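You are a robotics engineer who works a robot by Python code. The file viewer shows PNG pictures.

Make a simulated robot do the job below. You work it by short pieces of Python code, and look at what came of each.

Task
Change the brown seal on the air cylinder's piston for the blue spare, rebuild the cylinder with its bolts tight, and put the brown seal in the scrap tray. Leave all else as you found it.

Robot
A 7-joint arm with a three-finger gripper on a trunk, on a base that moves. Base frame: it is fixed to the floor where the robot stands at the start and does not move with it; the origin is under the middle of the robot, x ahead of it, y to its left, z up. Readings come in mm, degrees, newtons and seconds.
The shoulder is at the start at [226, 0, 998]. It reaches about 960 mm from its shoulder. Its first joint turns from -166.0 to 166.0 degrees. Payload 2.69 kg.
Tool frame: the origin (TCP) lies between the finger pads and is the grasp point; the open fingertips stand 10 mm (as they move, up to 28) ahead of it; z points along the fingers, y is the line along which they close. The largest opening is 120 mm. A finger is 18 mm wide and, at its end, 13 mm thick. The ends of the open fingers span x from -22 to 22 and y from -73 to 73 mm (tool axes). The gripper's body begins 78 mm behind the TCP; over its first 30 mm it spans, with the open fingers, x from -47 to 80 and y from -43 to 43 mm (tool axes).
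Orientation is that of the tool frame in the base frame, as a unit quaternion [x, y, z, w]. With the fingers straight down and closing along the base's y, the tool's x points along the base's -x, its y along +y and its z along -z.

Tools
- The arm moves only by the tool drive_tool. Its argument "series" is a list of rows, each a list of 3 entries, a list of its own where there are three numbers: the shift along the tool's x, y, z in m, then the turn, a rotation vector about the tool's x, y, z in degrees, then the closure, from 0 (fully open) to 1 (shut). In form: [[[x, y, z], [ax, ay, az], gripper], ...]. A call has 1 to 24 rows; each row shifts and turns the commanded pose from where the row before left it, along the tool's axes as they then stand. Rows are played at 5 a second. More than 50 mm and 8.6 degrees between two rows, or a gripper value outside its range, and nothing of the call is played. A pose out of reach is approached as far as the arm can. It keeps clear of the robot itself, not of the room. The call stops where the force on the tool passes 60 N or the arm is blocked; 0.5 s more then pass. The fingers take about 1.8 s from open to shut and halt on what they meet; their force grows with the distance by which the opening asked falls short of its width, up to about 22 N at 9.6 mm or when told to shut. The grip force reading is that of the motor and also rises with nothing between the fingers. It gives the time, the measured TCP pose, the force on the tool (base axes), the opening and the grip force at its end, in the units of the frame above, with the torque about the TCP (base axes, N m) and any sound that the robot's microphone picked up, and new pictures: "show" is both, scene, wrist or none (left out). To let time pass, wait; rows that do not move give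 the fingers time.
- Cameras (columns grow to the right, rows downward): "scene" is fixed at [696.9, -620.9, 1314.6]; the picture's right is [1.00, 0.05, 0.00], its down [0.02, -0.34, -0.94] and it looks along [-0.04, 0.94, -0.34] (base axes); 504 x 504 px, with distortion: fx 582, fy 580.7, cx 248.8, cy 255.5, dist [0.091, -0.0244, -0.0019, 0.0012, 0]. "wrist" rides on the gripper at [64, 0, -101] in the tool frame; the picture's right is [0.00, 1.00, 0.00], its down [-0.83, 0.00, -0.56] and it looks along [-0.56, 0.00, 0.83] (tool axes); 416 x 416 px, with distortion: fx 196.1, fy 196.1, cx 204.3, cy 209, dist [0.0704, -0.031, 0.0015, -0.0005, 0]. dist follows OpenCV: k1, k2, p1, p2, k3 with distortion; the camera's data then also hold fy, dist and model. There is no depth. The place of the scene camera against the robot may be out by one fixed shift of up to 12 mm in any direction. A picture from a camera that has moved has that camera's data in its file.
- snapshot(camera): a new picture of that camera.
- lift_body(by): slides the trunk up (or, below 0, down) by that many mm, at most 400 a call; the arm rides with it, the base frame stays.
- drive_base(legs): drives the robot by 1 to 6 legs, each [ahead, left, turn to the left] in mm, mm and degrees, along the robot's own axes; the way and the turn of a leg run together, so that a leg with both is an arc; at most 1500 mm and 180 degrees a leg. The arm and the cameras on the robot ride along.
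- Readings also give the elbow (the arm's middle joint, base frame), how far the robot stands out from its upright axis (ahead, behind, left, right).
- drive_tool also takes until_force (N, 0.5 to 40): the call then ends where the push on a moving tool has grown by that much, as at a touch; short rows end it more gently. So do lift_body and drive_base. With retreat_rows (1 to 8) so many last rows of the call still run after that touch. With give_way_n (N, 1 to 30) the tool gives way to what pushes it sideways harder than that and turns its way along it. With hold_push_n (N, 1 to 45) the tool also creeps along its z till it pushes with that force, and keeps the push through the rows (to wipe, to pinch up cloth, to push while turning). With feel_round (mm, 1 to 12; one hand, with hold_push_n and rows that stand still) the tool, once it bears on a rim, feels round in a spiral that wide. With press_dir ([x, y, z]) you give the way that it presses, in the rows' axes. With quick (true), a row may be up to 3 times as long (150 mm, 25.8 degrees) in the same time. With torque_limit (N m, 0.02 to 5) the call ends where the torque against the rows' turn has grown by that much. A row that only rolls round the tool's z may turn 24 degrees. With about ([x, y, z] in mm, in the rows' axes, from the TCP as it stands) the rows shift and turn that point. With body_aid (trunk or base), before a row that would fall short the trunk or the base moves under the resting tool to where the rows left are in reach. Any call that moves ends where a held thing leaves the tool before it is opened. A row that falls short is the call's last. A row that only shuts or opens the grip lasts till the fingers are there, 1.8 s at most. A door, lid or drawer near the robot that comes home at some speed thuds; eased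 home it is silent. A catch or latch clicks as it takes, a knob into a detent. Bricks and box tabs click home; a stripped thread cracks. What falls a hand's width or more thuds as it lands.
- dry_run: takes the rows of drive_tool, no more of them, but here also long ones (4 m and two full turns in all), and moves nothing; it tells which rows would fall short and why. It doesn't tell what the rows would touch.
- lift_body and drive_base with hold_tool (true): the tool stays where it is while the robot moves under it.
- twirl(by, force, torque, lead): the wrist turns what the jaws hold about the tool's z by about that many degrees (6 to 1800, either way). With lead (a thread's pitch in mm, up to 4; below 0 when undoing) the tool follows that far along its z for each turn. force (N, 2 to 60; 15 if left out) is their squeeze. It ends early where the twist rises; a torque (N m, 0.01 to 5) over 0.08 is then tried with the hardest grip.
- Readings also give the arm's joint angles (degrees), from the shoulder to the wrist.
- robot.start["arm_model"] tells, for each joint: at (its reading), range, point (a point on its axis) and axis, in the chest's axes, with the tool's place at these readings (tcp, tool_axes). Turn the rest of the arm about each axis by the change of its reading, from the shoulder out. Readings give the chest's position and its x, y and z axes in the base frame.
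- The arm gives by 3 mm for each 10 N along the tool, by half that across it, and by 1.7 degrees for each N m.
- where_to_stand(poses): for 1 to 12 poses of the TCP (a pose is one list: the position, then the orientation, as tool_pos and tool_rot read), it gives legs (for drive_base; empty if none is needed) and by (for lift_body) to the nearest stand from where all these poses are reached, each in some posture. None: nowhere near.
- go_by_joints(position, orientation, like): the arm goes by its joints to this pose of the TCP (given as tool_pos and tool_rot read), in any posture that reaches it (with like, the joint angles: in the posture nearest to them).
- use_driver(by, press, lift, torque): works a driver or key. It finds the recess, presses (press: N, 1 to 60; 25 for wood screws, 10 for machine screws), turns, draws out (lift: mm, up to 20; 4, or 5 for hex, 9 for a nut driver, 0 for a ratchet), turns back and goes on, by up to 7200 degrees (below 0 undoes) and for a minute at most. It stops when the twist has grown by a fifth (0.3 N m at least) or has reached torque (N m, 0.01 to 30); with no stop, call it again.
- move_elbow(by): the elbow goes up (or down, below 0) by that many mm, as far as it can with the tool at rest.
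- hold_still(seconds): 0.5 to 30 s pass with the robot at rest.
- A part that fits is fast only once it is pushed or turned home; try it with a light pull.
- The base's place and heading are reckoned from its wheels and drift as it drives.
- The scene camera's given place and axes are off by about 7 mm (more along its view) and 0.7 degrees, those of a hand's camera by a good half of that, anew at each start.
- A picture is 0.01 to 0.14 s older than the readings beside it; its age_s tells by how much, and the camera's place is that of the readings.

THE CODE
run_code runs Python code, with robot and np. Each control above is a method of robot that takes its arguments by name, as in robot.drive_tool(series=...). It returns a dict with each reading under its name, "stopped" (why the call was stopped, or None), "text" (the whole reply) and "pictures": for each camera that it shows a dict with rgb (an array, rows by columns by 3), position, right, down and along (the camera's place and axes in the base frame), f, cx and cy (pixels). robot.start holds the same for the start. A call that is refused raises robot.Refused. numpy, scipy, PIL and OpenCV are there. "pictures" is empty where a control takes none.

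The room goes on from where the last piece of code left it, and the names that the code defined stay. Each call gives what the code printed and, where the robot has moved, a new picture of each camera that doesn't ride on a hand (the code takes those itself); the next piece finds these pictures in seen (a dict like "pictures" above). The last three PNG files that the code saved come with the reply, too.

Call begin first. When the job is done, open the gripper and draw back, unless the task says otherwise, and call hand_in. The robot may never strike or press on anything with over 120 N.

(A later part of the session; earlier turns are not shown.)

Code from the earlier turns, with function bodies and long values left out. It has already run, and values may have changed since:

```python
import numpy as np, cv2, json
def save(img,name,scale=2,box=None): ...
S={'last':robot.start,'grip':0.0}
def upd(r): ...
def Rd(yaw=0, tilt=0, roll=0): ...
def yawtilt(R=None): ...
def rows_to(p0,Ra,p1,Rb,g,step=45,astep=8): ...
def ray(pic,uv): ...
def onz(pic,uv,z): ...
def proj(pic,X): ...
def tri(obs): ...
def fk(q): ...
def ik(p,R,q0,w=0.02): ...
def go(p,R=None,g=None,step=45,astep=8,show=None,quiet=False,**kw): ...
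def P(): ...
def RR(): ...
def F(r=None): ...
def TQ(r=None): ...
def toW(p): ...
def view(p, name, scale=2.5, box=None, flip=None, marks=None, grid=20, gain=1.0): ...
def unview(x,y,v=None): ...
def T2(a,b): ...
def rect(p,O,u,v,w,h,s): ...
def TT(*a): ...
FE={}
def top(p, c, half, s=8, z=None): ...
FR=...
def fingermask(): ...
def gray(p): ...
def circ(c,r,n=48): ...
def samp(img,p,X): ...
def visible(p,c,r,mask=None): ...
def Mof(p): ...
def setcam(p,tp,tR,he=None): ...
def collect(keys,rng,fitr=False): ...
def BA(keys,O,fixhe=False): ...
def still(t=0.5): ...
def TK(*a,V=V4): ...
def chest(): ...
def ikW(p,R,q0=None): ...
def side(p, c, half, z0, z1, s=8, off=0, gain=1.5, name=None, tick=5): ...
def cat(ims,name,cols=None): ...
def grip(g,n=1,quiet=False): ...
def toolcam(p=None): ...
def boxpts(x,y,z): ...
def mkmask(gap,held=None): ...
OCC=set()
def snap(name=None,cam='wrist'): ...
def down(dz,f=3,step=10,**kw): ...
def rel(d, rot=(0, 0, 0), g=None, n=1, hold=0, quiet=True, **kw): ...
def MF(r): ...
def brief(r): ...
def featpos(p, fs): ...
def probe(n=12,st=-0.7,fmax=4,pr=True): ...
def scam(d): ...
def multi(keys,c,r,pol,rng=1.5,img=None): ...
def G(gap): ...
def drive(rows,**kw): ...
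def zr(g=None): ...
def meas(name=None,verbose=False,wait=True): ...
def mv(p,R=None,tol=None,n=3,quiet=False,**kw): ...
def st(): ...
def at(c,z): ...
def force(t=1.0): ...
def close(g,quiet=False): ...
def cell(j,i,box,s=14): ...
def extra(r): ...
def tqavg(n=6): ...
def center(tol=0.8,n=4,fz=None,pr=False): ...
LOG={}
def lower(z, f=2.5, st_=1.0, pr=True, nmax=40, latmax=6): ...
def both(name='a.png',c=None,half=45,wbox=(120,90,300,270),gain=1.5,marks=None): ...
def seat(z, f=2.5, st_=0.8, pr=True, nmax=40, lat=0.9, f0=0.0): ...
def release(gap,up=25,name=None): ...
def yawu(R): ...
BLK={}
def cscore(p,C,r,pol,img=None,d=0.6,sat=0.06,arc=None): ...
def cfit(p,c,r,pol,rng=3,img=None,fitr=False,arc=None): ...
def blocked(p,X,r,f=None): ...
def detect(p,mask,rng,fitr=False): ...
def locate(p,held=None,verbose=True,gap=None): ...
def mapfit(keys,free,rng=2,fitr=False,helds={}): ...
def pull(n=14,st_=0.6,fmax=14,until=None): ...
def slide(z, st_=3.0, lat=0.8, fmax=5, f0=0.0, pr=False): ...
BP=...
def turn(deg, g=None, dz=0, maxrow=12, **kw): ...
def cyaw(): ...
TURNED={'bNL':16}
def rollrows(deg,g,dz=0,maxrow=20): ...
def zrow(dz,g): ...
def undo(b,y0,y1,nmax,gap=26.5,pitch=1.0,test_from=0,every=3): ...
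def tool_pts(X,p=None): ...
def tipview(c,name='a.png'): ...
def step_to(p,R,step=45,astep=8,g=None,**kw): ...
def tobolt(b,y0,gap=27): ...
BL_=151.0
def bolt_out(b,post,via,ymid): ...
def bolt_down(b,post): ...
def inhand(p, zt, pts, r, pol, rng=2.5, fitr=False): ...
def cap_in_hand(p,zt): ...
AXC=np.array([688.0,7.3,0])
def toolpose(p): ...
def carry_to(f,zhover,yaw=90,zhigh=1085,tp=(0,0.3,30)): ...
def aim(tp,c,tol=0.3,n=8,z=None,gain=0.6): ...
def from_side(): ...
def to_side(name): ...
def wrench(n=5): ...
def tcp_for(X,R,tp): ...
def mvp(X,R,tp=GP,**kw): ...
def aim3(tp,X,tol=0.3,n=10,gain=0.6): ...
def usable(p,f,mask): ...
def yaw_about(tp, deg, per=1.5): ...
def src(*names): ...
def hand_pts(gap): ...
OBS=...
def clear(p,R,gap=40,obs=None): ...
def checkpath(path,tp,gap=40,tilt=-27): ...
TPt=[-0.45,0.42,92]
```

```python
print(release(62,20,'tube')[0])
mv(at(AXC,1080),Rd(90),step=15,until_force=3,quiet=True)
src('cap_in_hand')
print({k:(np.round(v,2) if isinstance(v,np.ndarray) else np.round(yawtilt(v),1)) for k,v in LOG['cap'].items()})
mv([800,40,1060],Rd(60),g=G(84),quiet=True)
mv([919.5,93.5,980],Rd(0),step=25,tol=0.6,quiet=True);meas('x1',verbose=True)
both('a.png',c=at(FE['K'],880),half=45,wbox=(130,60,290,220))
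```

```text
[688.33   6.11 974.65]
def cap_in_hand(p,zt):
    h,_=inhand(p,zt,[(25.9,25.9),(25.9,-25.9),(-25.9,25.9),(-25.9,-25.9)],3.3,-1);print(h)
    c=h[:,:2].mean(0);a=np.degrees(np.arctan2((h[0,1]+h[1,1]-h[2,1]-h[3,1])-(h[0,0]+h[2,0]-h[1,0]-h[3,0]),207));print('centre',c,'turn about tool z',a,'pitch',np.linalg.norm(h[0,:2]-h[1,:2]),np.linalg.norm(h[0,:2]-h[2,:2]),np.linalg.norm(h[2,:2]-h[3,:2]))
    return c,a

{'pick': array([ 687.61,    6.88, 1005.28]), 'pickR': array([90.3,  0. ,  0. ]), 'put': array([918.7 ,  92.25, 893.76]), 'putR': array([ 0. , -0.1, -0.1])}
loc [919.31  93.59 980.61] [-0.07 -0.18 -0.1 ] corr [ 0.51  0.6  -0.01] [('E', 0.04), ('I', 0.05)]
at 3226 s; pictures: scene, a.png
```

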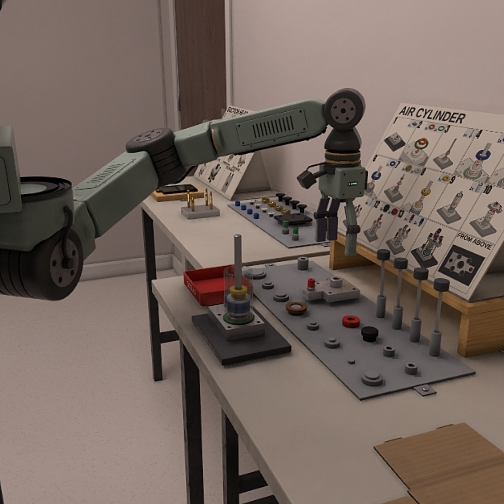

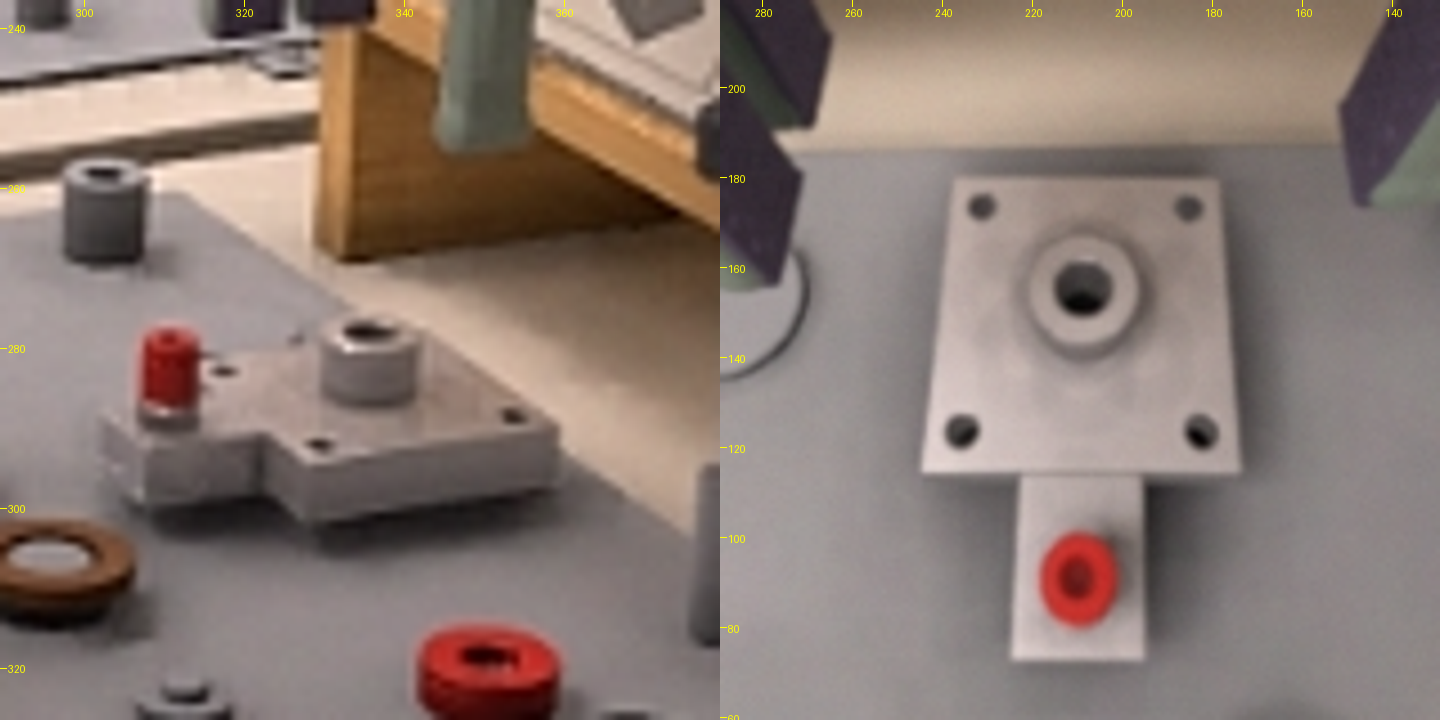

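```python
mv([919.5,93.5,935],Rd(0),step=12,until_force=3,tol=0.5,quiet=True);meas(verbose=True);p=S['pic']
H=np.array([cfit(p,[920+a,93.3+b,874.3],3.3,-1,rng=3)[0] for a,b in((25.9,25.9),(25.9,-25.9),(-25.9,25.9),(-25.9,-25.9))]);print(H)
cc=H.mean(0);ya=np.degrees(np.arctan2((H[0,1]+H[1,1]-H[2,1]-H[3,1])-(H[0,0]+H[2,0]-H[1,0]-H[3,0]),207));print(cc,ya)
assert abs(ya)<2 and np.hypot(cc[0]-920,cc[1]-93.3)<2.5
tg=cc+[-0.5,-0.3,0]
mv(at(tg,910),Rd(ya),g=G(78),step=6,until_force=2,quiet=True)
mv(at(tg,893.6),Rd(ya),step=4,until_force=2,tol=0.4)
r=close(G(66));print(center(tol=0.6,n=3));r=close(1.0)
print(center(tol=0.6,n=3));meas();st()
S['held']=(62,5,45)
for i in range(3):
    r=rel([0,0,1.2],hold=3);print(MF(r),r['finger_gap'],extra(r))
ok=slide(915,st_=3,f0=-2.6)
cap_c,cap_a=cap_in_hand(S['pic'],19.3)
both('a.png',c=at(FE['K'],890),half=45,wbox=(120,70,300,250))
```

```text
loc [920.06  92.78 935.18] [-0.07 -0.1  -0.17] corr [0. 0. 0.] []
[[946.05 118.3  874.3 ]
 [945.95  66.45 874.3 ]
 [894.25 118.45 874.3 ]
 [894.3   66.4  874.3 ]]
[920.14  92.4  874.3 ] -0.041518673539451094
t 3238.8 E [919.66  91.72 893.05] [0.22 0.12 0.16] F [-0.1 -0.1 -0. ] T [ 0.04 -0.01 -0.04] gap 78.6 gf 0.0 elb [ 608.  272. 1078.] j7 143.8 j6 97.1
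t 3240.5 P [919.6  93.7 893.4] ypr [-0.3  0.2  0.3] F [ 1.   2.6 -0. ] T [ 0.04 -0.01  0.04] gap 67.9 gf 3.5 elb [ 608.  272. 1078.] j [-54, 96, 83, 90, 84, 97, 144]  
[0.98 2.92 0.25]
t 3245.6 P [919.6  93.7 893.4] ypr [-0.3  0.   0.2] F [1.5 2.2 0.4] T [ 0.11 -0.06 -0.02] gap 67.9 gf 21.8 elb [ 608.  272. 1078.] j [-54, 96, 83, 90, 84, 97, 144]  
[-0.16  0.4  -0.01]
t 3249.4 E [920.42  93.79 893.89] [-0.35  0.11  0.09] F [-0.4  0.2 -0.2] T [ 0.07 -0.04  0.02] gap 67.9 gf 21.6 elb [ 608.  272. 1078.] j7 144.5 j6 97.2
[-0.37  0.2  -2.25] 67.9 []
[-0.25 -0.08 -2.55] 67.9 []
[ 0.01  1.48 -2.79] 67.9 []
worst [ 1.13  1.27 -0.39] t 3259.8 E [920.26  93.78 917.75] [-0.3   0.02 -0.01] F [-0.1  0.3 -2.9] T [-0.   -0.03  0.  ] gap 67.9 gf 21.4 elb [ 611.  268. 1090.] j7 144.9 j6 98.9
[[ 26.05  26.05   3.3    0.78]
 [ 25.85 -25.7    3.3    0.68]
 [-25.45  25.95   3.3    0.68]
 [-25.75 -25.65   3.3    0.7 ]]
centre [0.17 0.16] turn about tool z -0.12455584620725405 pitch 51.75038647198685 51.50009708728713 51.60087208565374
at 3260 s; pictures: scene, a.png
```

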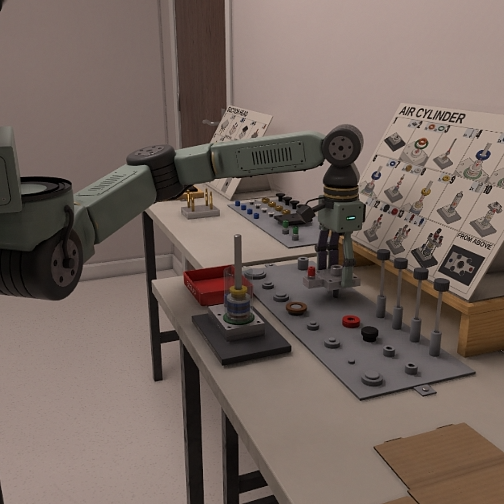

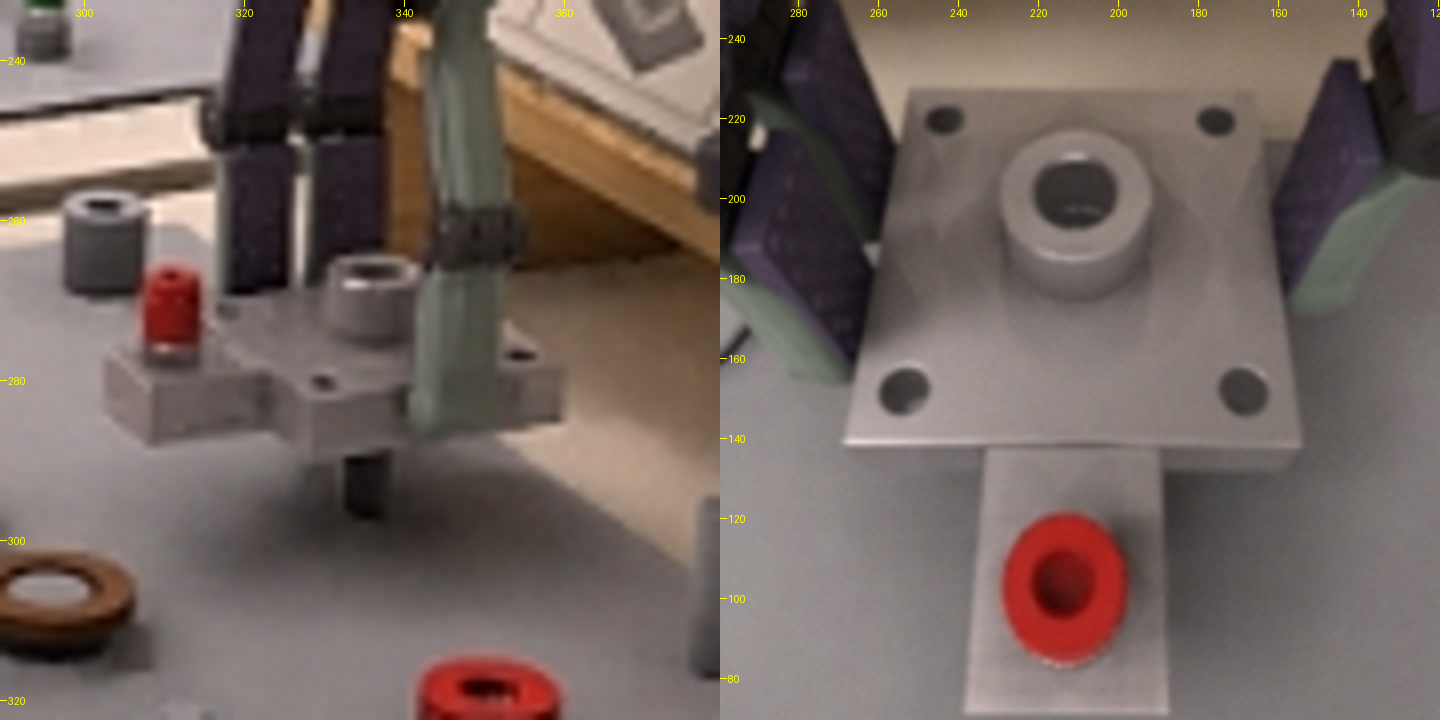

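```python
TPc=[-0.1,0.16,40];YC=91.33-0.12*0
OCC.discard('K');BLK.pop('cap',None);OBS.pop('cap',None);OBS.pop('fitK',None);OBS.pop('tab',None)
BLK['tubeS']=(at(AXC,0),27,882,888)
mv([915,94,975],step=10,quiet=True)
mv([830,70,1060],Rd(30),step=16,astep=5,quiet=True)
mv([770,20,1090],Rd(YC),step=14,astep=6,quiet=True);meas(verbose=True)
mv(at(AXC,1090),Rd(YC),step=12,tol=0.5,quiet=True);meas(verbose=True)
aim(TPc,[687.9,7.2],z=1079,n=8);meas(verbose=True);st()
cap_c,cap_a=cap_in_hand(S['pic'],19.9)
view(S['pic'],'b.png',2,gain=1.3)
both('a.png',c=at(AXC,1035),half=35,wbox=(120,70,300,250))
```

```text
loc [ 769.65   20.69 1089.75] [91.37 -0.1  -0.09] corr [-0.01  0.74 -0.07] [('F', 0.07)]
loc [ 686.89    6.6  1089.4 ] [90.87  0.36 -0.24] corr [0. 0. 0.] []
aim err [ 0.12 -0.52] z 1038.7 it 7 nf 2 [90.93  0.38 -0.2 ]
loc [ 687.98    6.79 1078.76] [90.93  0.38 -0.2 ] corr [-0.62  0.41 -0.24] [('E', 0.02), ('F', 0.08)]
t 3282.5 E [ 687.98    6.79 1078.76] [90.93  0.38 -0.2 ] F [ 0.  -0.5 -2.7] T [ 0.06 -0.01 -0.04] gap 67.9 gf 21.4 elb [ 493.  295. 1212.] j7 28.4 j6 102.8
[[ 25.2   26.35   3.3    0.78]
 [ 25.   -26.     3.3    0.78]
 [-26.    26.1    3.3    1.02]
 [-26.3  -25.75   3.3    1.  ]]
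centre [-0.53  0.17] turn about tool z -0.13839533353584785 pitch 52.350382042541 51.20061034792456 51.850867880875434
at 3283 s; pictures: scene, b.png, a.png
```

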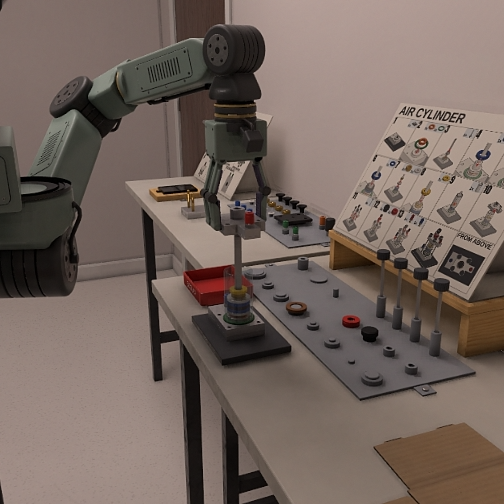

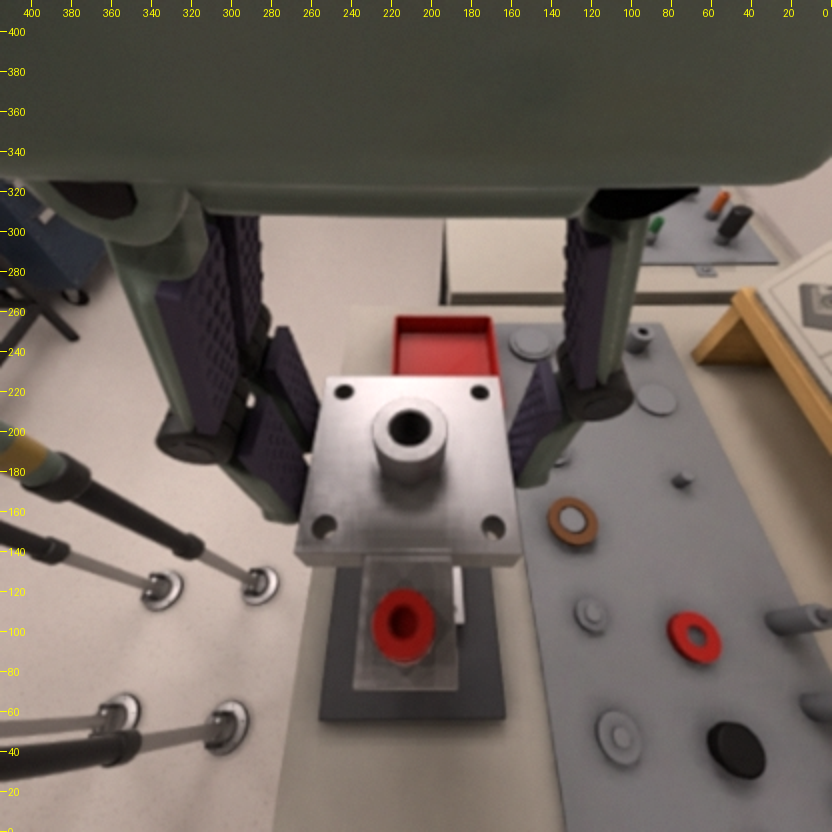

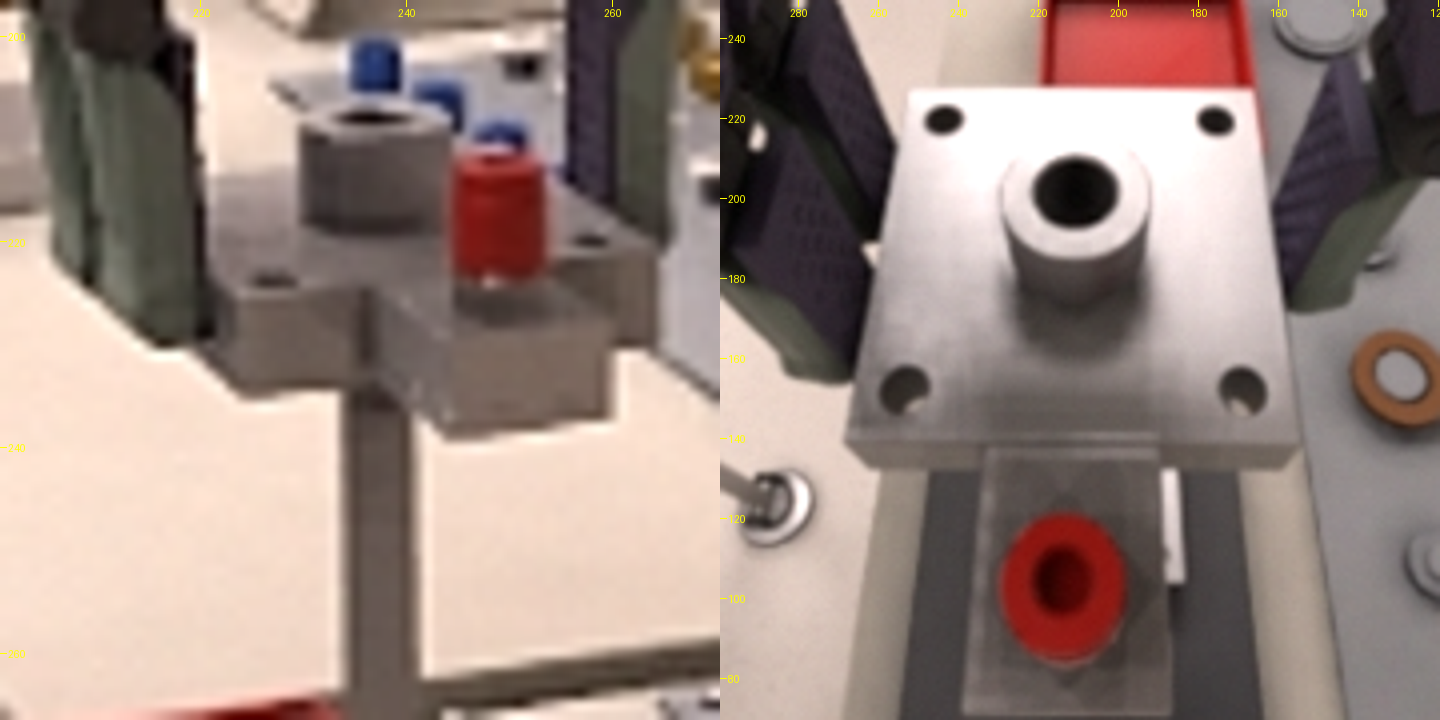

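```python
f=seat(1056,f=2.0,st_=1.0,f0=-2.65,lat=0.7,nmax=35)
both('a.png',c=at(AXC,1025),half=35,wbox=(120,70,300,250))
```

```text
cmd [ 687.98    6.79 1077.76] z 1079.2 F [ 0.31  0.6  -2.56] 
   cmd [ 687.98    6.79 1076.76] z 1076.7 F [ 0.18  0.11 -2.57] 
   cmd [ 687.98    6.79 1075.76] z 1076.0 F [ 0.12  0.1  -2.66] 
   cmd [ 687.98    6.79 1074.76] z 1075.3 F [-0.29 -0.03 -2.79] 
   cmd [ 687.98    6.79 1073.76] z 1073.8 F [-0.24  0.03 -2.67] 
   cmd [ 687.98    6.79 1072.76] z 1073.7 F [-0.3  -0.13 -2.43] 
   cmd [ 687.98    6.79 1071.76] z 1071.7 F [ 0.04 -0.03 -2.39] 
   cmd [ 687.98    6.79 1070.76] z 1071.6 F [-0.31 -0.01 -2.91] 
   cmd [ 687.98    6.79 1069.76] z 1069.8 F [ 0.13  0.08 -2.79] 
   cmd [ 687.98    6.79 1068.76] z 1069.8 F [ 0.1  -0.2  -2.39] 
   cmd [ 687.98    6.79 1067.76] z 1067.6 F [ 0.19 -0.06 -2.62] 
   cmd [ 687.98    6.79 1066.76] z 1066.4 F [-0.02 -0.21 -2.9 ] 
   cmd [ 687.98    6.79 1065.76] z 1066.2 F [ 0.38 -0.17 -2.92] 
   cmd [ 687.98    6.79 1064.76] z 1065.1 F [ 0.02 -0.03 -2.57] 
   cmd [ 687.98    6.79 1063.76] z 1064.1 F [-0.13 -0.34 -2.51] 
   cmd [ 687.98    6.79 1062.76] z 1061.4 F [-0.52 -0.1  -2.54] 
   cmd [ 687.98    6.79 1061.76] z 1060.9 F [ 0.    0.21 -2.12] 
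   cmd [ 687.98    6.79 1060.76] z 1060.3 F [-0.46 -0.21 -2.79] 
   cmd [ 687.98    6.79 1059.76] z 1059.7 F [-0.37  0.06 -2.95] 
   cmd [ 687.98    6.79 1058.76] z 1058.9 F [-0.51 -0.   -2.48] 
   cmd [ 687.98    6.79 1057.76] z 1057.9 F [-0.1   0.13 -2.73] 
   cmd [ 687.98    6.79 1056.76] z 1056.9 F [ 0.02  0.04 -3.01] 
   cmd [ 687.98    6.79 1056.  ] z 1054.0 F [-0.01  0.25 -2.77] 
t 3304.6 E [ 687.35    6.49 1055.54] [90.9   0.46 -0.19] F [-0.1  0.3 -3.1] T [ 0.05 -0.    0.  ] gap 67.9 gf 21.3 elb [ 496.  301. 1201.] j7 27.7 j6 100.7
at 3305 s; pictures: scene, a.png
```

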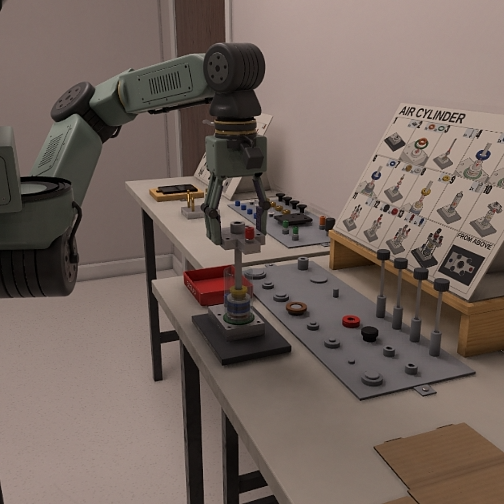

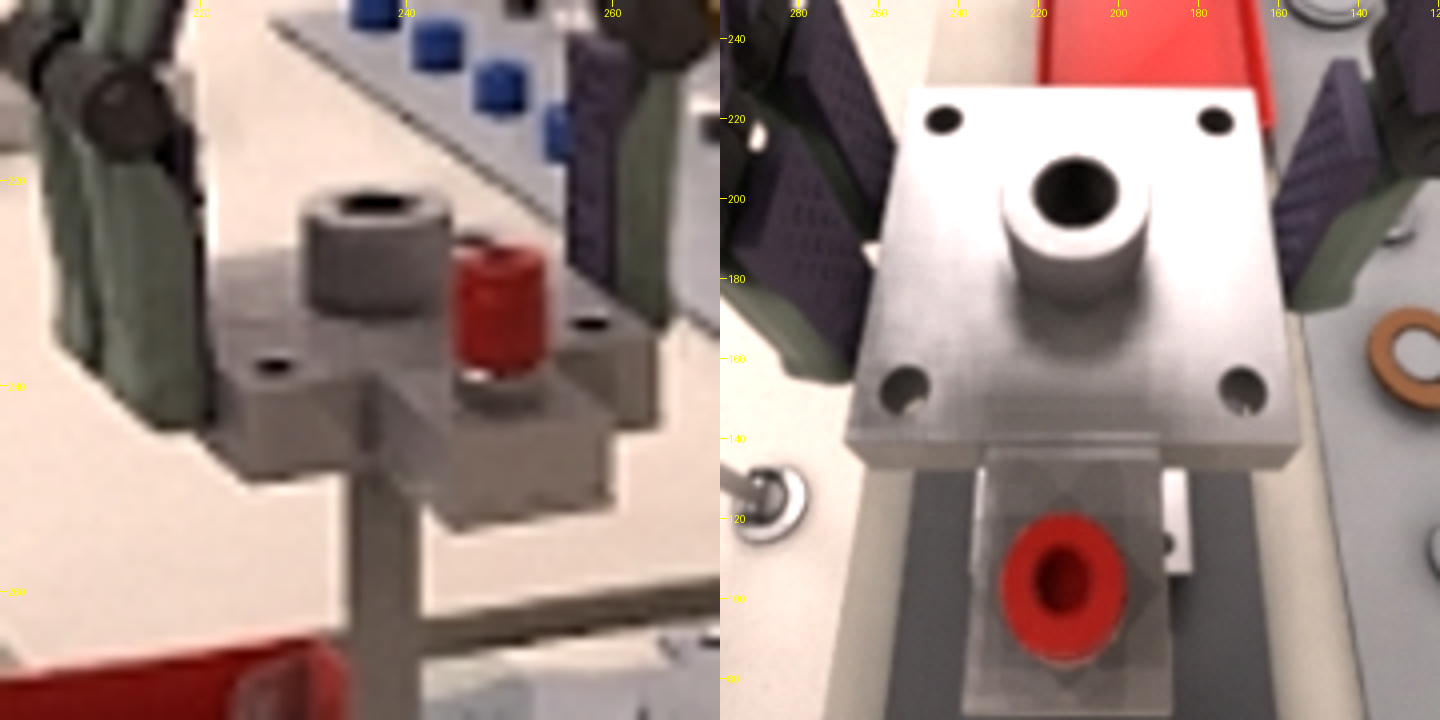

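```python
ok=slide(1020,st_=3,fmax=2.5,f0=-2.65);assert ok
meas(verbose=True)
e=S['E'][0].copy();mv([687.95,7.0,1018],Rd(YC),tol=0.4,quiet=False);print(center(tol=0.7,n=3))
meas(verbose=True)
f=seat(1002,f=3.2,st_=0.8,f0=-2.65,lat=0.7,nmax=35)
both('a.png',c=at(AXC,975),half=35,wbox=(120,70,300,250))
```

```text
worst [-0.41  0.72 -0.42] t 3315.9 E [ 687.34    6.11 1021.09] [90.88  0.48 -0.23] F [-0.4  0.3 -2.8] T [ 0.01 -0.   -0.03] gap 67.9 gf 21.7 elb [ 495.  311. 1184.] j7 26.6 j6 97.7
loc [ 687.36    6.1  1021.09] [90.88  0.48 -0.23] corr [0.28 0.14 0.24] [('E', 0.08), ('F', 0.09)]
t 3317.4 E [ 688.24    6.84 1017.96] [91.47 -0.07  0.01] F [-0.  -0.1 -2.6] T [ 0.04  0.03 -0.03] gap 67.9 gf 21.9 elb [ 499.  308. 1186.] j7 26.3 j6 97.6
[-0.07 -0.02 -2.6 ]
loc [ 688.18    6.77 1018.  ] [91.47 -0.07  0.01] corr [ 0.04 -0.84  0.24] [('E', 0.09), ('F', 0.13)]
   cmd [ 688.18    6.77 1017.2 ] z 1016.9 F [-0.34  0.   -2.69] 
   cmd [ 688.18    6.77 1016.4 ] z 1016.5 F [-0.19  0.06 -2.82] 
   cmd [ 688.18    6.77 1015.6 ] z 1015.1 F [-0.03  0.14 -2.69] 
   cmd [ 688.18    6.77 1014.8 ] z 1013.6 F [-0.41  0.44 -2.55] 
   cmd [ 688.18    6.77 1014.  ] z 1013.7 F [-0.12 -0.01 -2.9 ] 
   cmd [ 688.18    6.77 1013.2 ] z 1012.8 F [ 0.19 -0.53 -2.84] 
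   cmd [ 688.18    6.77 1012.4 ] z 1013.7 F [-0.04 -0.06 -2.43] 
   cmd [ 688.18    6.77 1011.6 ] z 1010.9 F [-0.39  0.11 -2.68] 
   cmd [ 688.18    6.77 1010.8 ] z 1009.7 F [ 0.2   0.19 -2.67] 
   cmd [ 688.18    6.77 1010.  ] z 1010.6 F [-0.22 -0.17 -2.93] 
   cmd [ 688.18    6.77 1009.2 ] z 1009.6 F [ 0.15 -0.7  -2.81] 
   cmd [ 688.21    6.62 1008.4 ] z 1007.1 F [ 0.11 -0.23 -2.59] 
   cmd [ 688.21    6.62 1007.6 ] z 1007.0 F [ 0.19 -0.18 -2.77] 
   cmd [ 688.21    6.62 1006.8 ] z 1006.7 F [-0.19 -0.22 -2.31] 
   cmd [ 688.21    6.62 1006.  ] z 1006.0 F [-0.67 -0.51 -1.7 ] 
   cmd [ 688.09    6.53 1005.2 ] z 1005.9 F [-0.53 -0.68 -0.11] 
   cmd [ 688.      6.41 1004.4 ] z 1005.0 F [ 0.57 -0.5   1.53] 
   cmd [ 688.11    6.31 1004.4 ] z 1005.1 F [ 0.19  0.14 -0.17] 
   cmd [ 688.11    6.31 1003.6 ] z 1005.0 F [0.29 0.14 2.8 ] 
   cmd [ 688.11    6.31 1003.6 ] z 1005.0 F [ 0.24 -0.21  2.45] 
t 3338.2 E [ 688.01    7.25 1005.69] [91.48 -0.09  0.05] F [0.2 0.3 2.7] T [0.05 0.04 0.  ] gap 67.9 gf 21.2 elb [ 500.  310. 1178.] j7 26.0 j6 96.6
at 3338 s; pictures: scene, a.png
```

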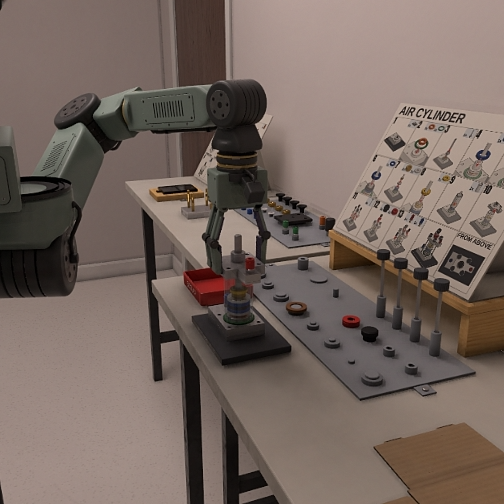

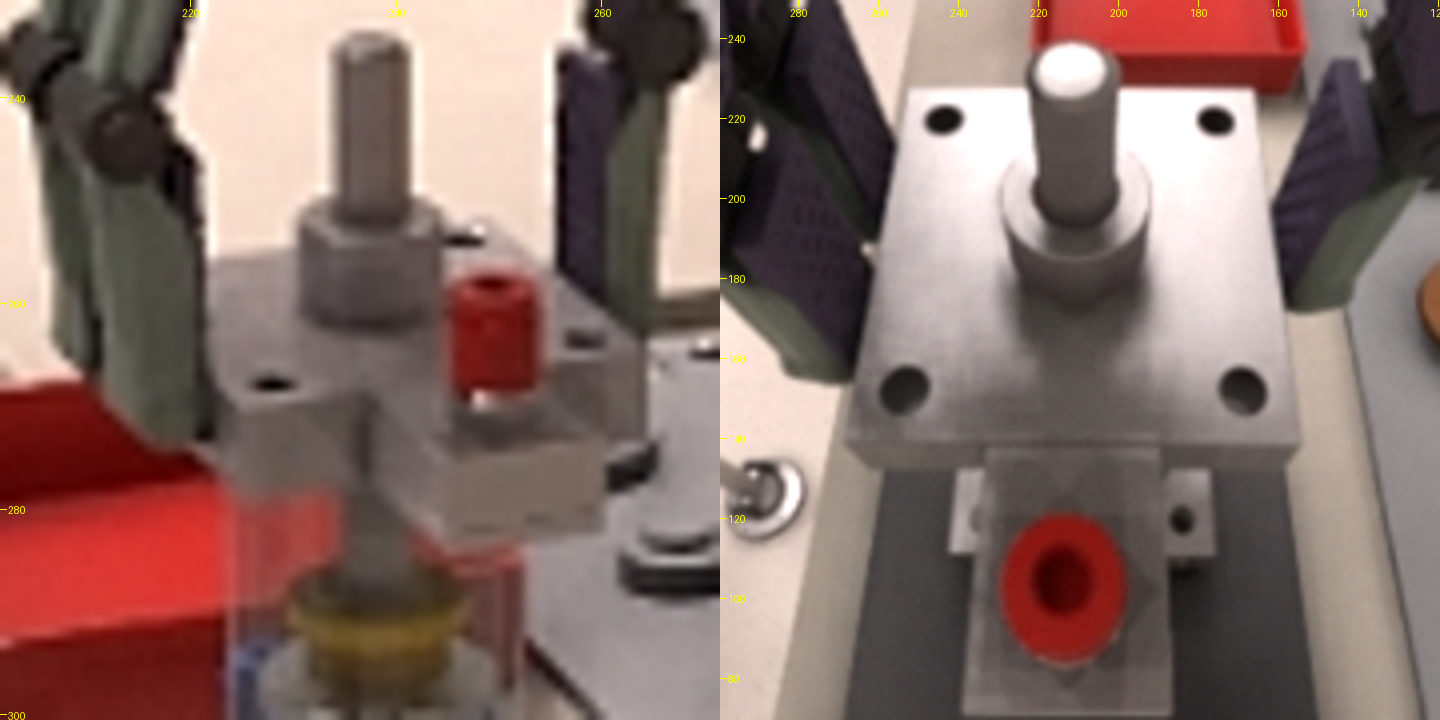

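```python
print(release(82,20,'cap')[0])
mv(at(AXC,1078),Rd(90),step=15,until_force=3,tol=0.5,quiet=True)
BLK['capS']=(at(AXC,0),48,968,987);BLK['tabS']=(np.array([689.2,-42,0]),18,968,1008)
meas(verbose=True);p=S['pic']
for b in BP:
    c,r_,s=cfit(p,at(BP[b],986),3.3,-1,rng=2.5);print(b,np.round(c[:2]-np.array(BP[b])[:2],2),round(s,2))
view(p,'a.png',5,(130,80,290,240),gain=1.0,marks=[circ(at(BP[b],986),3.3,12) for b in BP])
for b in ('bNL','bFL','bNR','bFR'): print(b,{k:(np.round(v,2) if isinstance(v,np.ndarray) else (v if isinstance(v,str) else np.round(yawtilt(v),1))) for k,v in LOG[b].items()})
print(TURNED)
```

```text
[ 688.      7.22 1005.68]
loc [ 687.98    7.11 1078.2 ] [89.96 -0.16  0.01] corr [-0.45  0.84 -0.36] [('E', 0.1), ('F', 0.17)]
bNR [0.5 0. ] 0.79
bNL [ 0.45 -0.1 ] 0.85
bFR [0.25 0.05] 0.83
bFL [0.1  0.05] 0.84
bNL {'post': 'P1', 'put': array([ 953.37,  -15.12, 1001.68]), 'putR': array([89.9,  0. , -0. ])}
bFL {'post': 'P2', 'put': array([ 954.25,  -65.38, 1002.86]), 'putR': array([90.1,  0. , -0.2])}
bNR {'post': 'P3', 'put': array([ 954.53, -115.05, 1002.03]), 'putR': array([90.3,  0.4,  0.1])}
bFR {'post': 'P4', 'put': array([ 956.43, -165.89, 1000.94]), 'putR': array([89.8,  0.1,  0.3])}
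{'bNL': np.float64(1449.9308344734), 'bFL': 1487, 'bNR': 1449, 'bFR': 1464}
at 3349 s; pictures: scene, a.png
```

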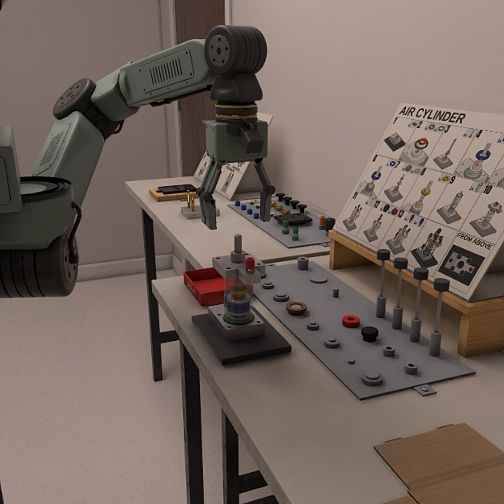

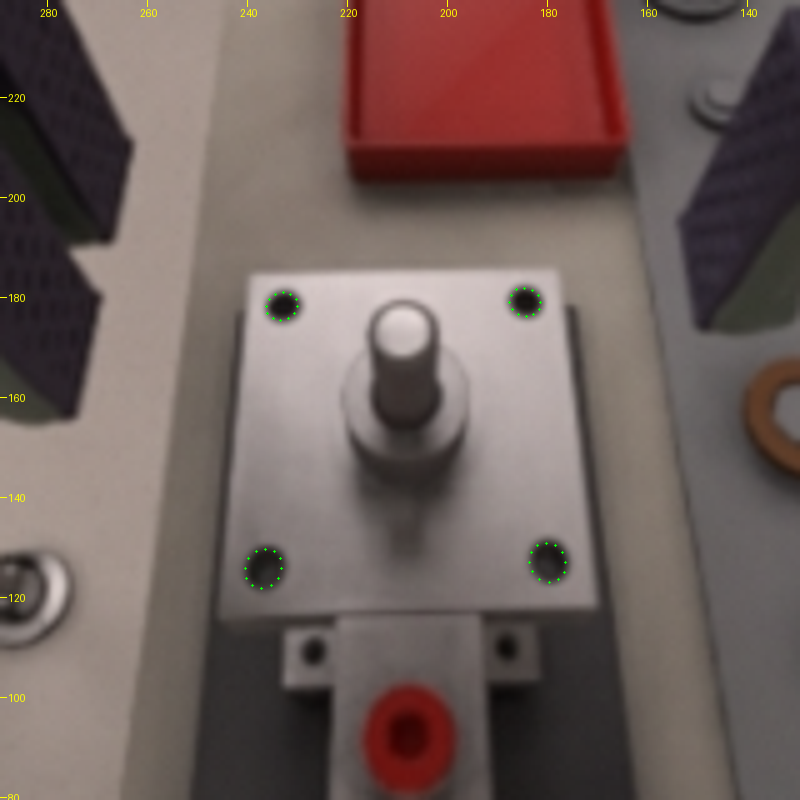

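```python
def over_post(b):
    post=LOG[b]['post'];c=FE[post]
    mv([880,c[1],1085],Rd(90),g=G(30),quiet=True)
    mv(at(c,1040),Rd(90),step=20,quiet=True)
    mv(at(c,1022),Rd(90),step=8,until_force=2,tol=0.5,quiet=True);meas(verbose=True);p=S['pic']
    zt=LOG[b]['put'][2]-24.5
    h,r_,s=cfit(p,at(c,977.5),10.8,(-1,'far'),rng=3,fitr=True);print('head',h-at(c,0),r_,s)
    both('a.png',c=at(c,975),half=25,wbox=(170,130,250,210),marks=[circ(h,r_,30)])
    return h
mv([780,7,1085],Rd(90),quiet=True)
hd=over_post('bNL')
```

```text
loc [ 952.9   -14.56 1022.05] [90.03  0.12 -0.01] corr [0.42 1.4  0.08] [('E', 0.22), ('F', 0.08)]
head [ -2.35   0.7  977.5 ] 10.65 0.7426228433502013
at 3357 s; pictures: scene, a.png
```

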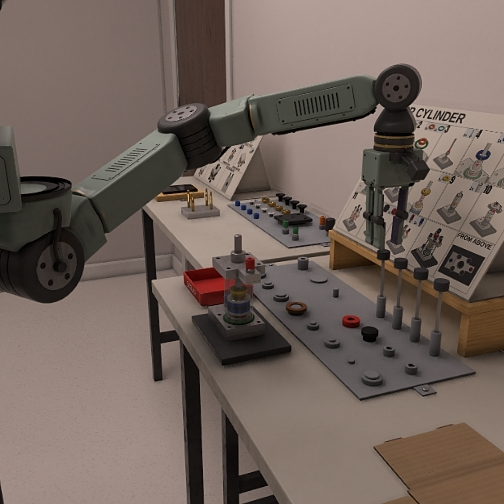

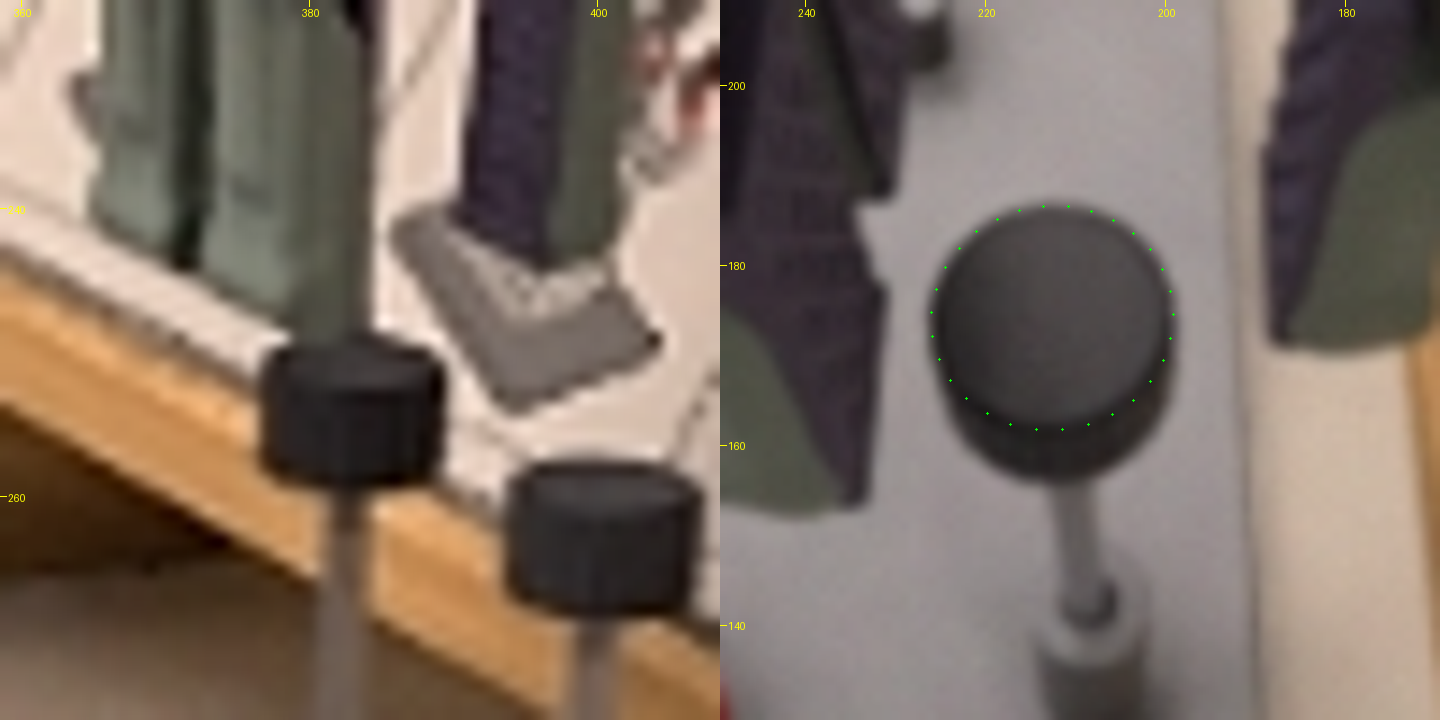

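```python
def take_bolt(b,hd,z=1002.0):
    post=LOG[b]['post'];c=FE[post]
    tg=at(c,0)+[0.3,0,0];off=hd-at(c,0)
    tg[1]+=0.3*off[1]
    mv(at(tg+[0.4*off[0],0,0],1008),Rd(90),step=4,until_force=2,quiet=True)
    mv(at(tg,z),Rd(90),step=3,until_force=2,tol=0.4)
    close(G(18),True);close(1.0);S['held']=(12,20,40)
    print(center(tol=0.6,n=3));meas()
    ok=slide(1050,st_=4,f0=-0.3,fmax=2.5)
    BLK.pop(post+'b',None);OBS.pop(post,None)
    return ok
def tipshot(name='a.png',tp=(0,0.3),zt=BL_):
    p=S['pic'];X=tool_pts([*tp,zt]);a,b=proj(p,X);q=snap(None,'scene');u,v=proj(q,X)
    m=[np.array([tool_pts([tp[0]+2.5*np.cos(t),tp[1]+2.5*np.sin(t),zt]) for t in np.linspace(0,6.28,12)])]
    cat([view(q,None,16,(u-20,v-25,u+20,v+15),gain=1.5,marks=m,grid=5),view(p,None,16,(a-20,b-12,a+20,b+28),gain=1.5,marks=m,grid=5)],name)
ok=take_bolt('bNL',hd)
o,q=inhand(S['pic'],24.5,[(0,0.3)],10.8,(-1,'far'),fitr=True);print(o)
mv([880,-15,1085],Rd(90),step=15,quiet=True)
mv([770,60,1125],Rd(90),step=20,quiet=True)
tipshot()
```

```text
t 3362.6 E [ 953.29  -14.57 1001.08] [90.06  0.04  0.02] F [-0.1 -0.   0.1] T [-0.01  0.05  0.03] gap 30.1 gf 0.1 elb [ 660.  185. 1163.] j7 50.3 j6 100.2
t 3365.8 P [ 952.7  -14.5 1000.6] ypr [90.1  0.1  0.1] F [0.  0.1 0.3] T [-0.04  0.02  0.02] gap 20.9 gf 20.6 elb [ 660.  185. 1163.] j [-38, 110, 84, 75, 72, 100, 50]  
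[-0.07  0.26 -0.21]
worst [-0.4   0.41 -0.7 ] t 3379.4 E [ 953.61  -14.43 1051.4 ] [90.06  0.11  0.03] F [ 0.4  0.1 -0.9] T [-0.01 -0.01 -0.01] gap 20.9 gf 20.3 elb [ 659.  170. 1185.] j7 52.4 j6 104.6
[[-0.05  0.3  11.1   0.54]]
at 3384 s; pictures: scene, a.png
```

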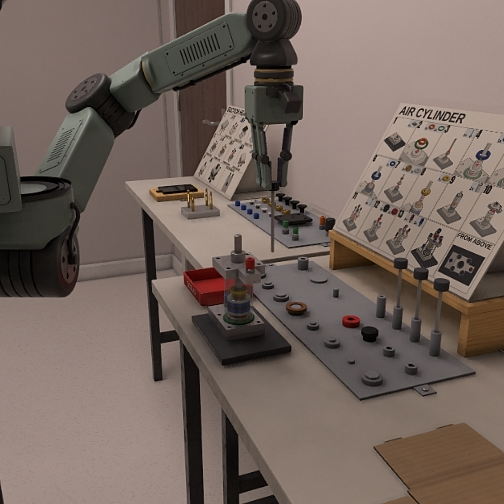

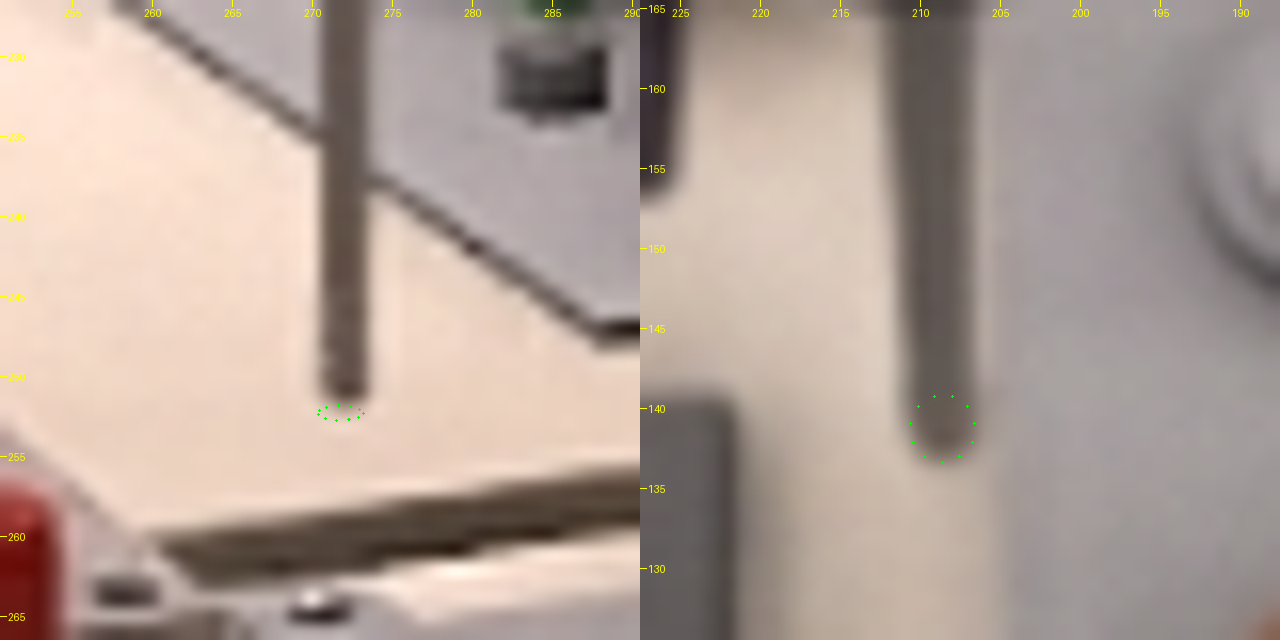

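```python
TPB=[0,0.3,150.6]
b='bNL';c=np.array(BP[b])[:2]+[0.3,0]
for X,y in (([720,60,1143],110),([680,45,1143],120),([*c,1143],120),([*c,1143],148),([*c,1143],90)):
    q_,e,_=ikW(np.array(X,float),Rd(y));print(X,y,np.round(q_),round(e,2))
mv([730,60,1144],Rd(110),step=12,quiet=True)
mv([685,48,1144],Rd(120),step=10,quiet=True)
mv(at(c,1144),Rd(120),step=8,tol=0.4,quiet=True);meas(verbose=True)
aim(TPB,c,z=1141,n=8);meas(verbose=True);st()
tipshot()
```

```text
[720, 60, 1143] 110 [-77. 122.  56. 106.  48. 108.  24.] 0.0
[680, 45, 1143] 120 [-81. 122.  51. 112.  43. 107.  10.] 0.0
[np.float64(661.729881534291), np.float64(32.643033576156924), 1143] 120 [-81. 122.  48. 115.  41. 107.   7.] 0.01
[np.float64(661.729881534291), np.float64(32.643033576156924), 1143] 148 [-81. 122.  48. 115.  41. 107. -21.] 0.01
[np.float64(661.729881534291), np.float64(32.643033576156924), 1143] 90 [-77. 118.  47. 115.  43. 111.  33.] 0.0
loc [ 661.7    32.58 1144.08] [119.69  -0.05  -0.04] corr [0. 0. 0.] []
aim err [-0.38 -0.45] z 991.6 it 7 nf 0 [119.74  -0.16  -0.11]
loc [ 662.06   32.74 1142.22] [119.74  -0.16  -0.11] corr [0. 0. 0.] []
t 3400.6 E [ 662.06   32.74 1142.22] [119.74  -0.16  -0.11] F [-0.1 -0.  -1. ] T [0.02 0.01 0.  ] gap 20.9 gf 20.7 elb [ 480.  301. 1210.] j7 -0.1 j6 113.3
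at 3401 s; pictures: scene, a.png
```

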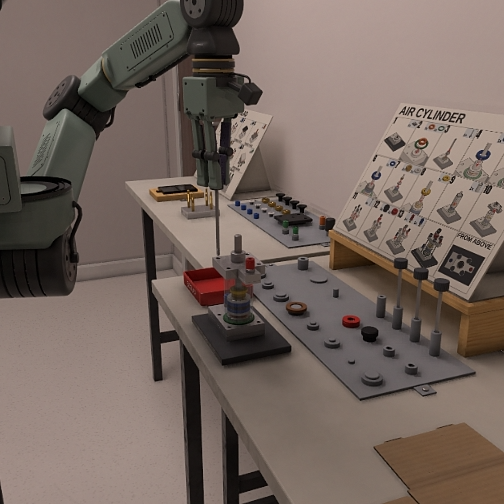

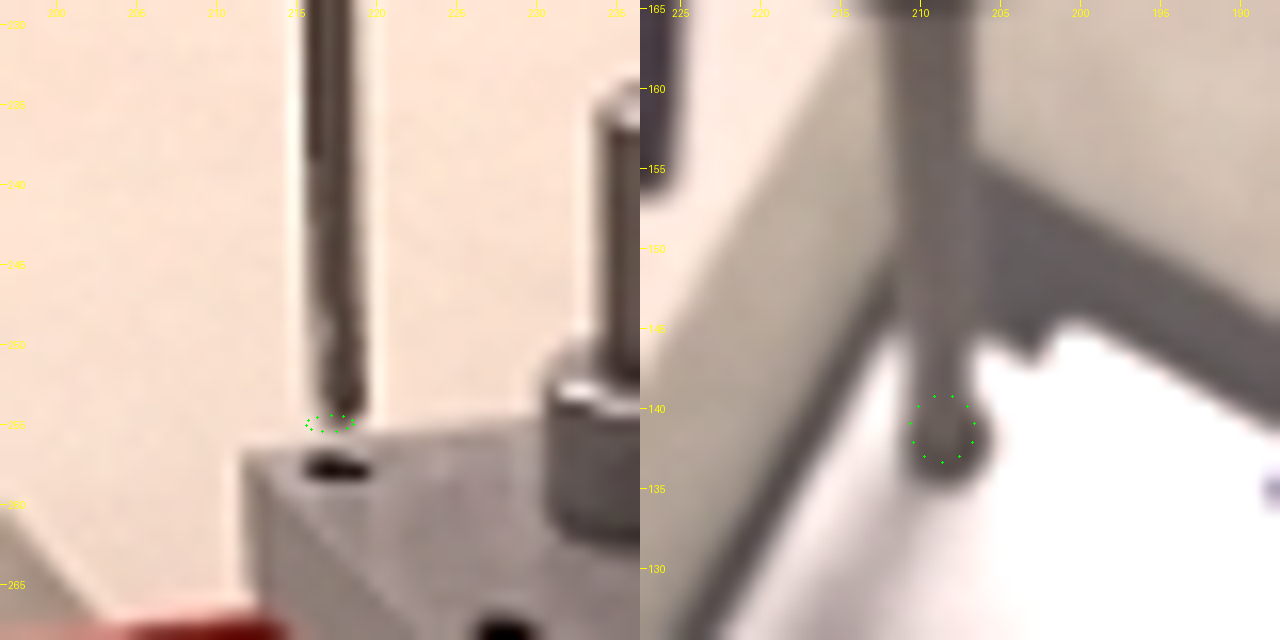

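```python
offs={'bNR':(0.4,0),'bNL':(0.35,-0.05),'bFR':(0.25,0.05),'bFL':(0.15,0.05)}
for k in BP:
    FE['c'+k]=at(np.array(BP[k])[:2]+offs[k],986.0);FR['c'+k]=(3.3,-1)
OCC.add('cbNL');BLK['capS']=(at(AXC,0),48,968,980);BLK['boss']=(at(AXC,0),11.5,986,1000.5);BLK['tabS']=(np.array([689.2,-46.4,0]),7,986,1008)
for k in ('hbNR','hbNL','hbFR','hbFL'): OCC.add(k)
OCC.discard('fit')
meas(verbose=True)
f=seat(1126,f=1.2,st_=1.2,f0=-0.45,lat=0.6,nmax=25);meas(verbose=True)
tipshot()
```

```text
loc [ 662.17   32.59 1141.36] [119.72  -0.15  -0.13] corr [ 0.1  -0.15 -0.86] [('fit', 0.28), ('cbNR', 0.17), ('cbFR', 0.33), ('cbFL', 0.85)]
   cmd [ 662.17   32.59 1140.16] z 1140.1 F [ 0.24  0.14 -0.65] 
   cmd [ 662.17   32.59 1138.96] z 1140.0 F [ 0.02 -0.06 -0.67] 
   cmd [ 662.17   32.59 1137.76] z 1136.4 F [ 0.03 -0.44 -0.38] 
   cmd [ 662.17   32.59 1136.56] z 1136.6 F [-0.46 -0.21 -0.67] 
   cmd [ 662.17   32.59 1135.36] z 1133.8 F [ 0.07  0.09 -1.  ] 
   cmd [ 662.17   32.59 1134.16] z 1133.6 F [-0.03  0.24 -0.78] 
   cmd [ 662.17   32.59 1132.96] z 1132.5 F [ 0.19  0.11 -0.46] 
   cmd [ 662.17   32.59 1131.76] z 1131.0 F [ 0.13  0.03 -0.48] 
   cmd [ 662.17   32.59 1130.56] z 1129.2 F [-0.   -0.14 -0.95] 
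   cmd [ 662.17   32.59 1129.36] z 1128.9 F [-0.01  0.22 -0.21] 
   cmd [ 662.17   32.59 1128.16] z 1127.1 F [-0.03  0.1  -0.68] 
   cmd [ 662.17   32.59 1126.96] z 1126.5 F [-0.16  0.16 -0.49] 
   cmd [ 662.17   32.59 1126.  ] z 1124.4 F [ 0.35  0.32 -0.19] 
t 3414.2 E [ 662.18   32.19 1125.14] [119.77  -0.12  -0.06] F [ 0.1 -0.  -0.8] T [0.06 0.03 0.03] gap 20.9 gf 21.2 elb [ 482.  304. 1206.] j7 -0.7 j6 111.9
loc [ 662.17   32.16 1125.18] [119.77  -0.13  -0.07] corr [0.55 0.1  0.43] [('fit', 0.43), ('cbNR', 0.12), ('cbFR', 0.36), ('cbFL', 0.22)]
at 3415 s; pictures: scene, a.png
```

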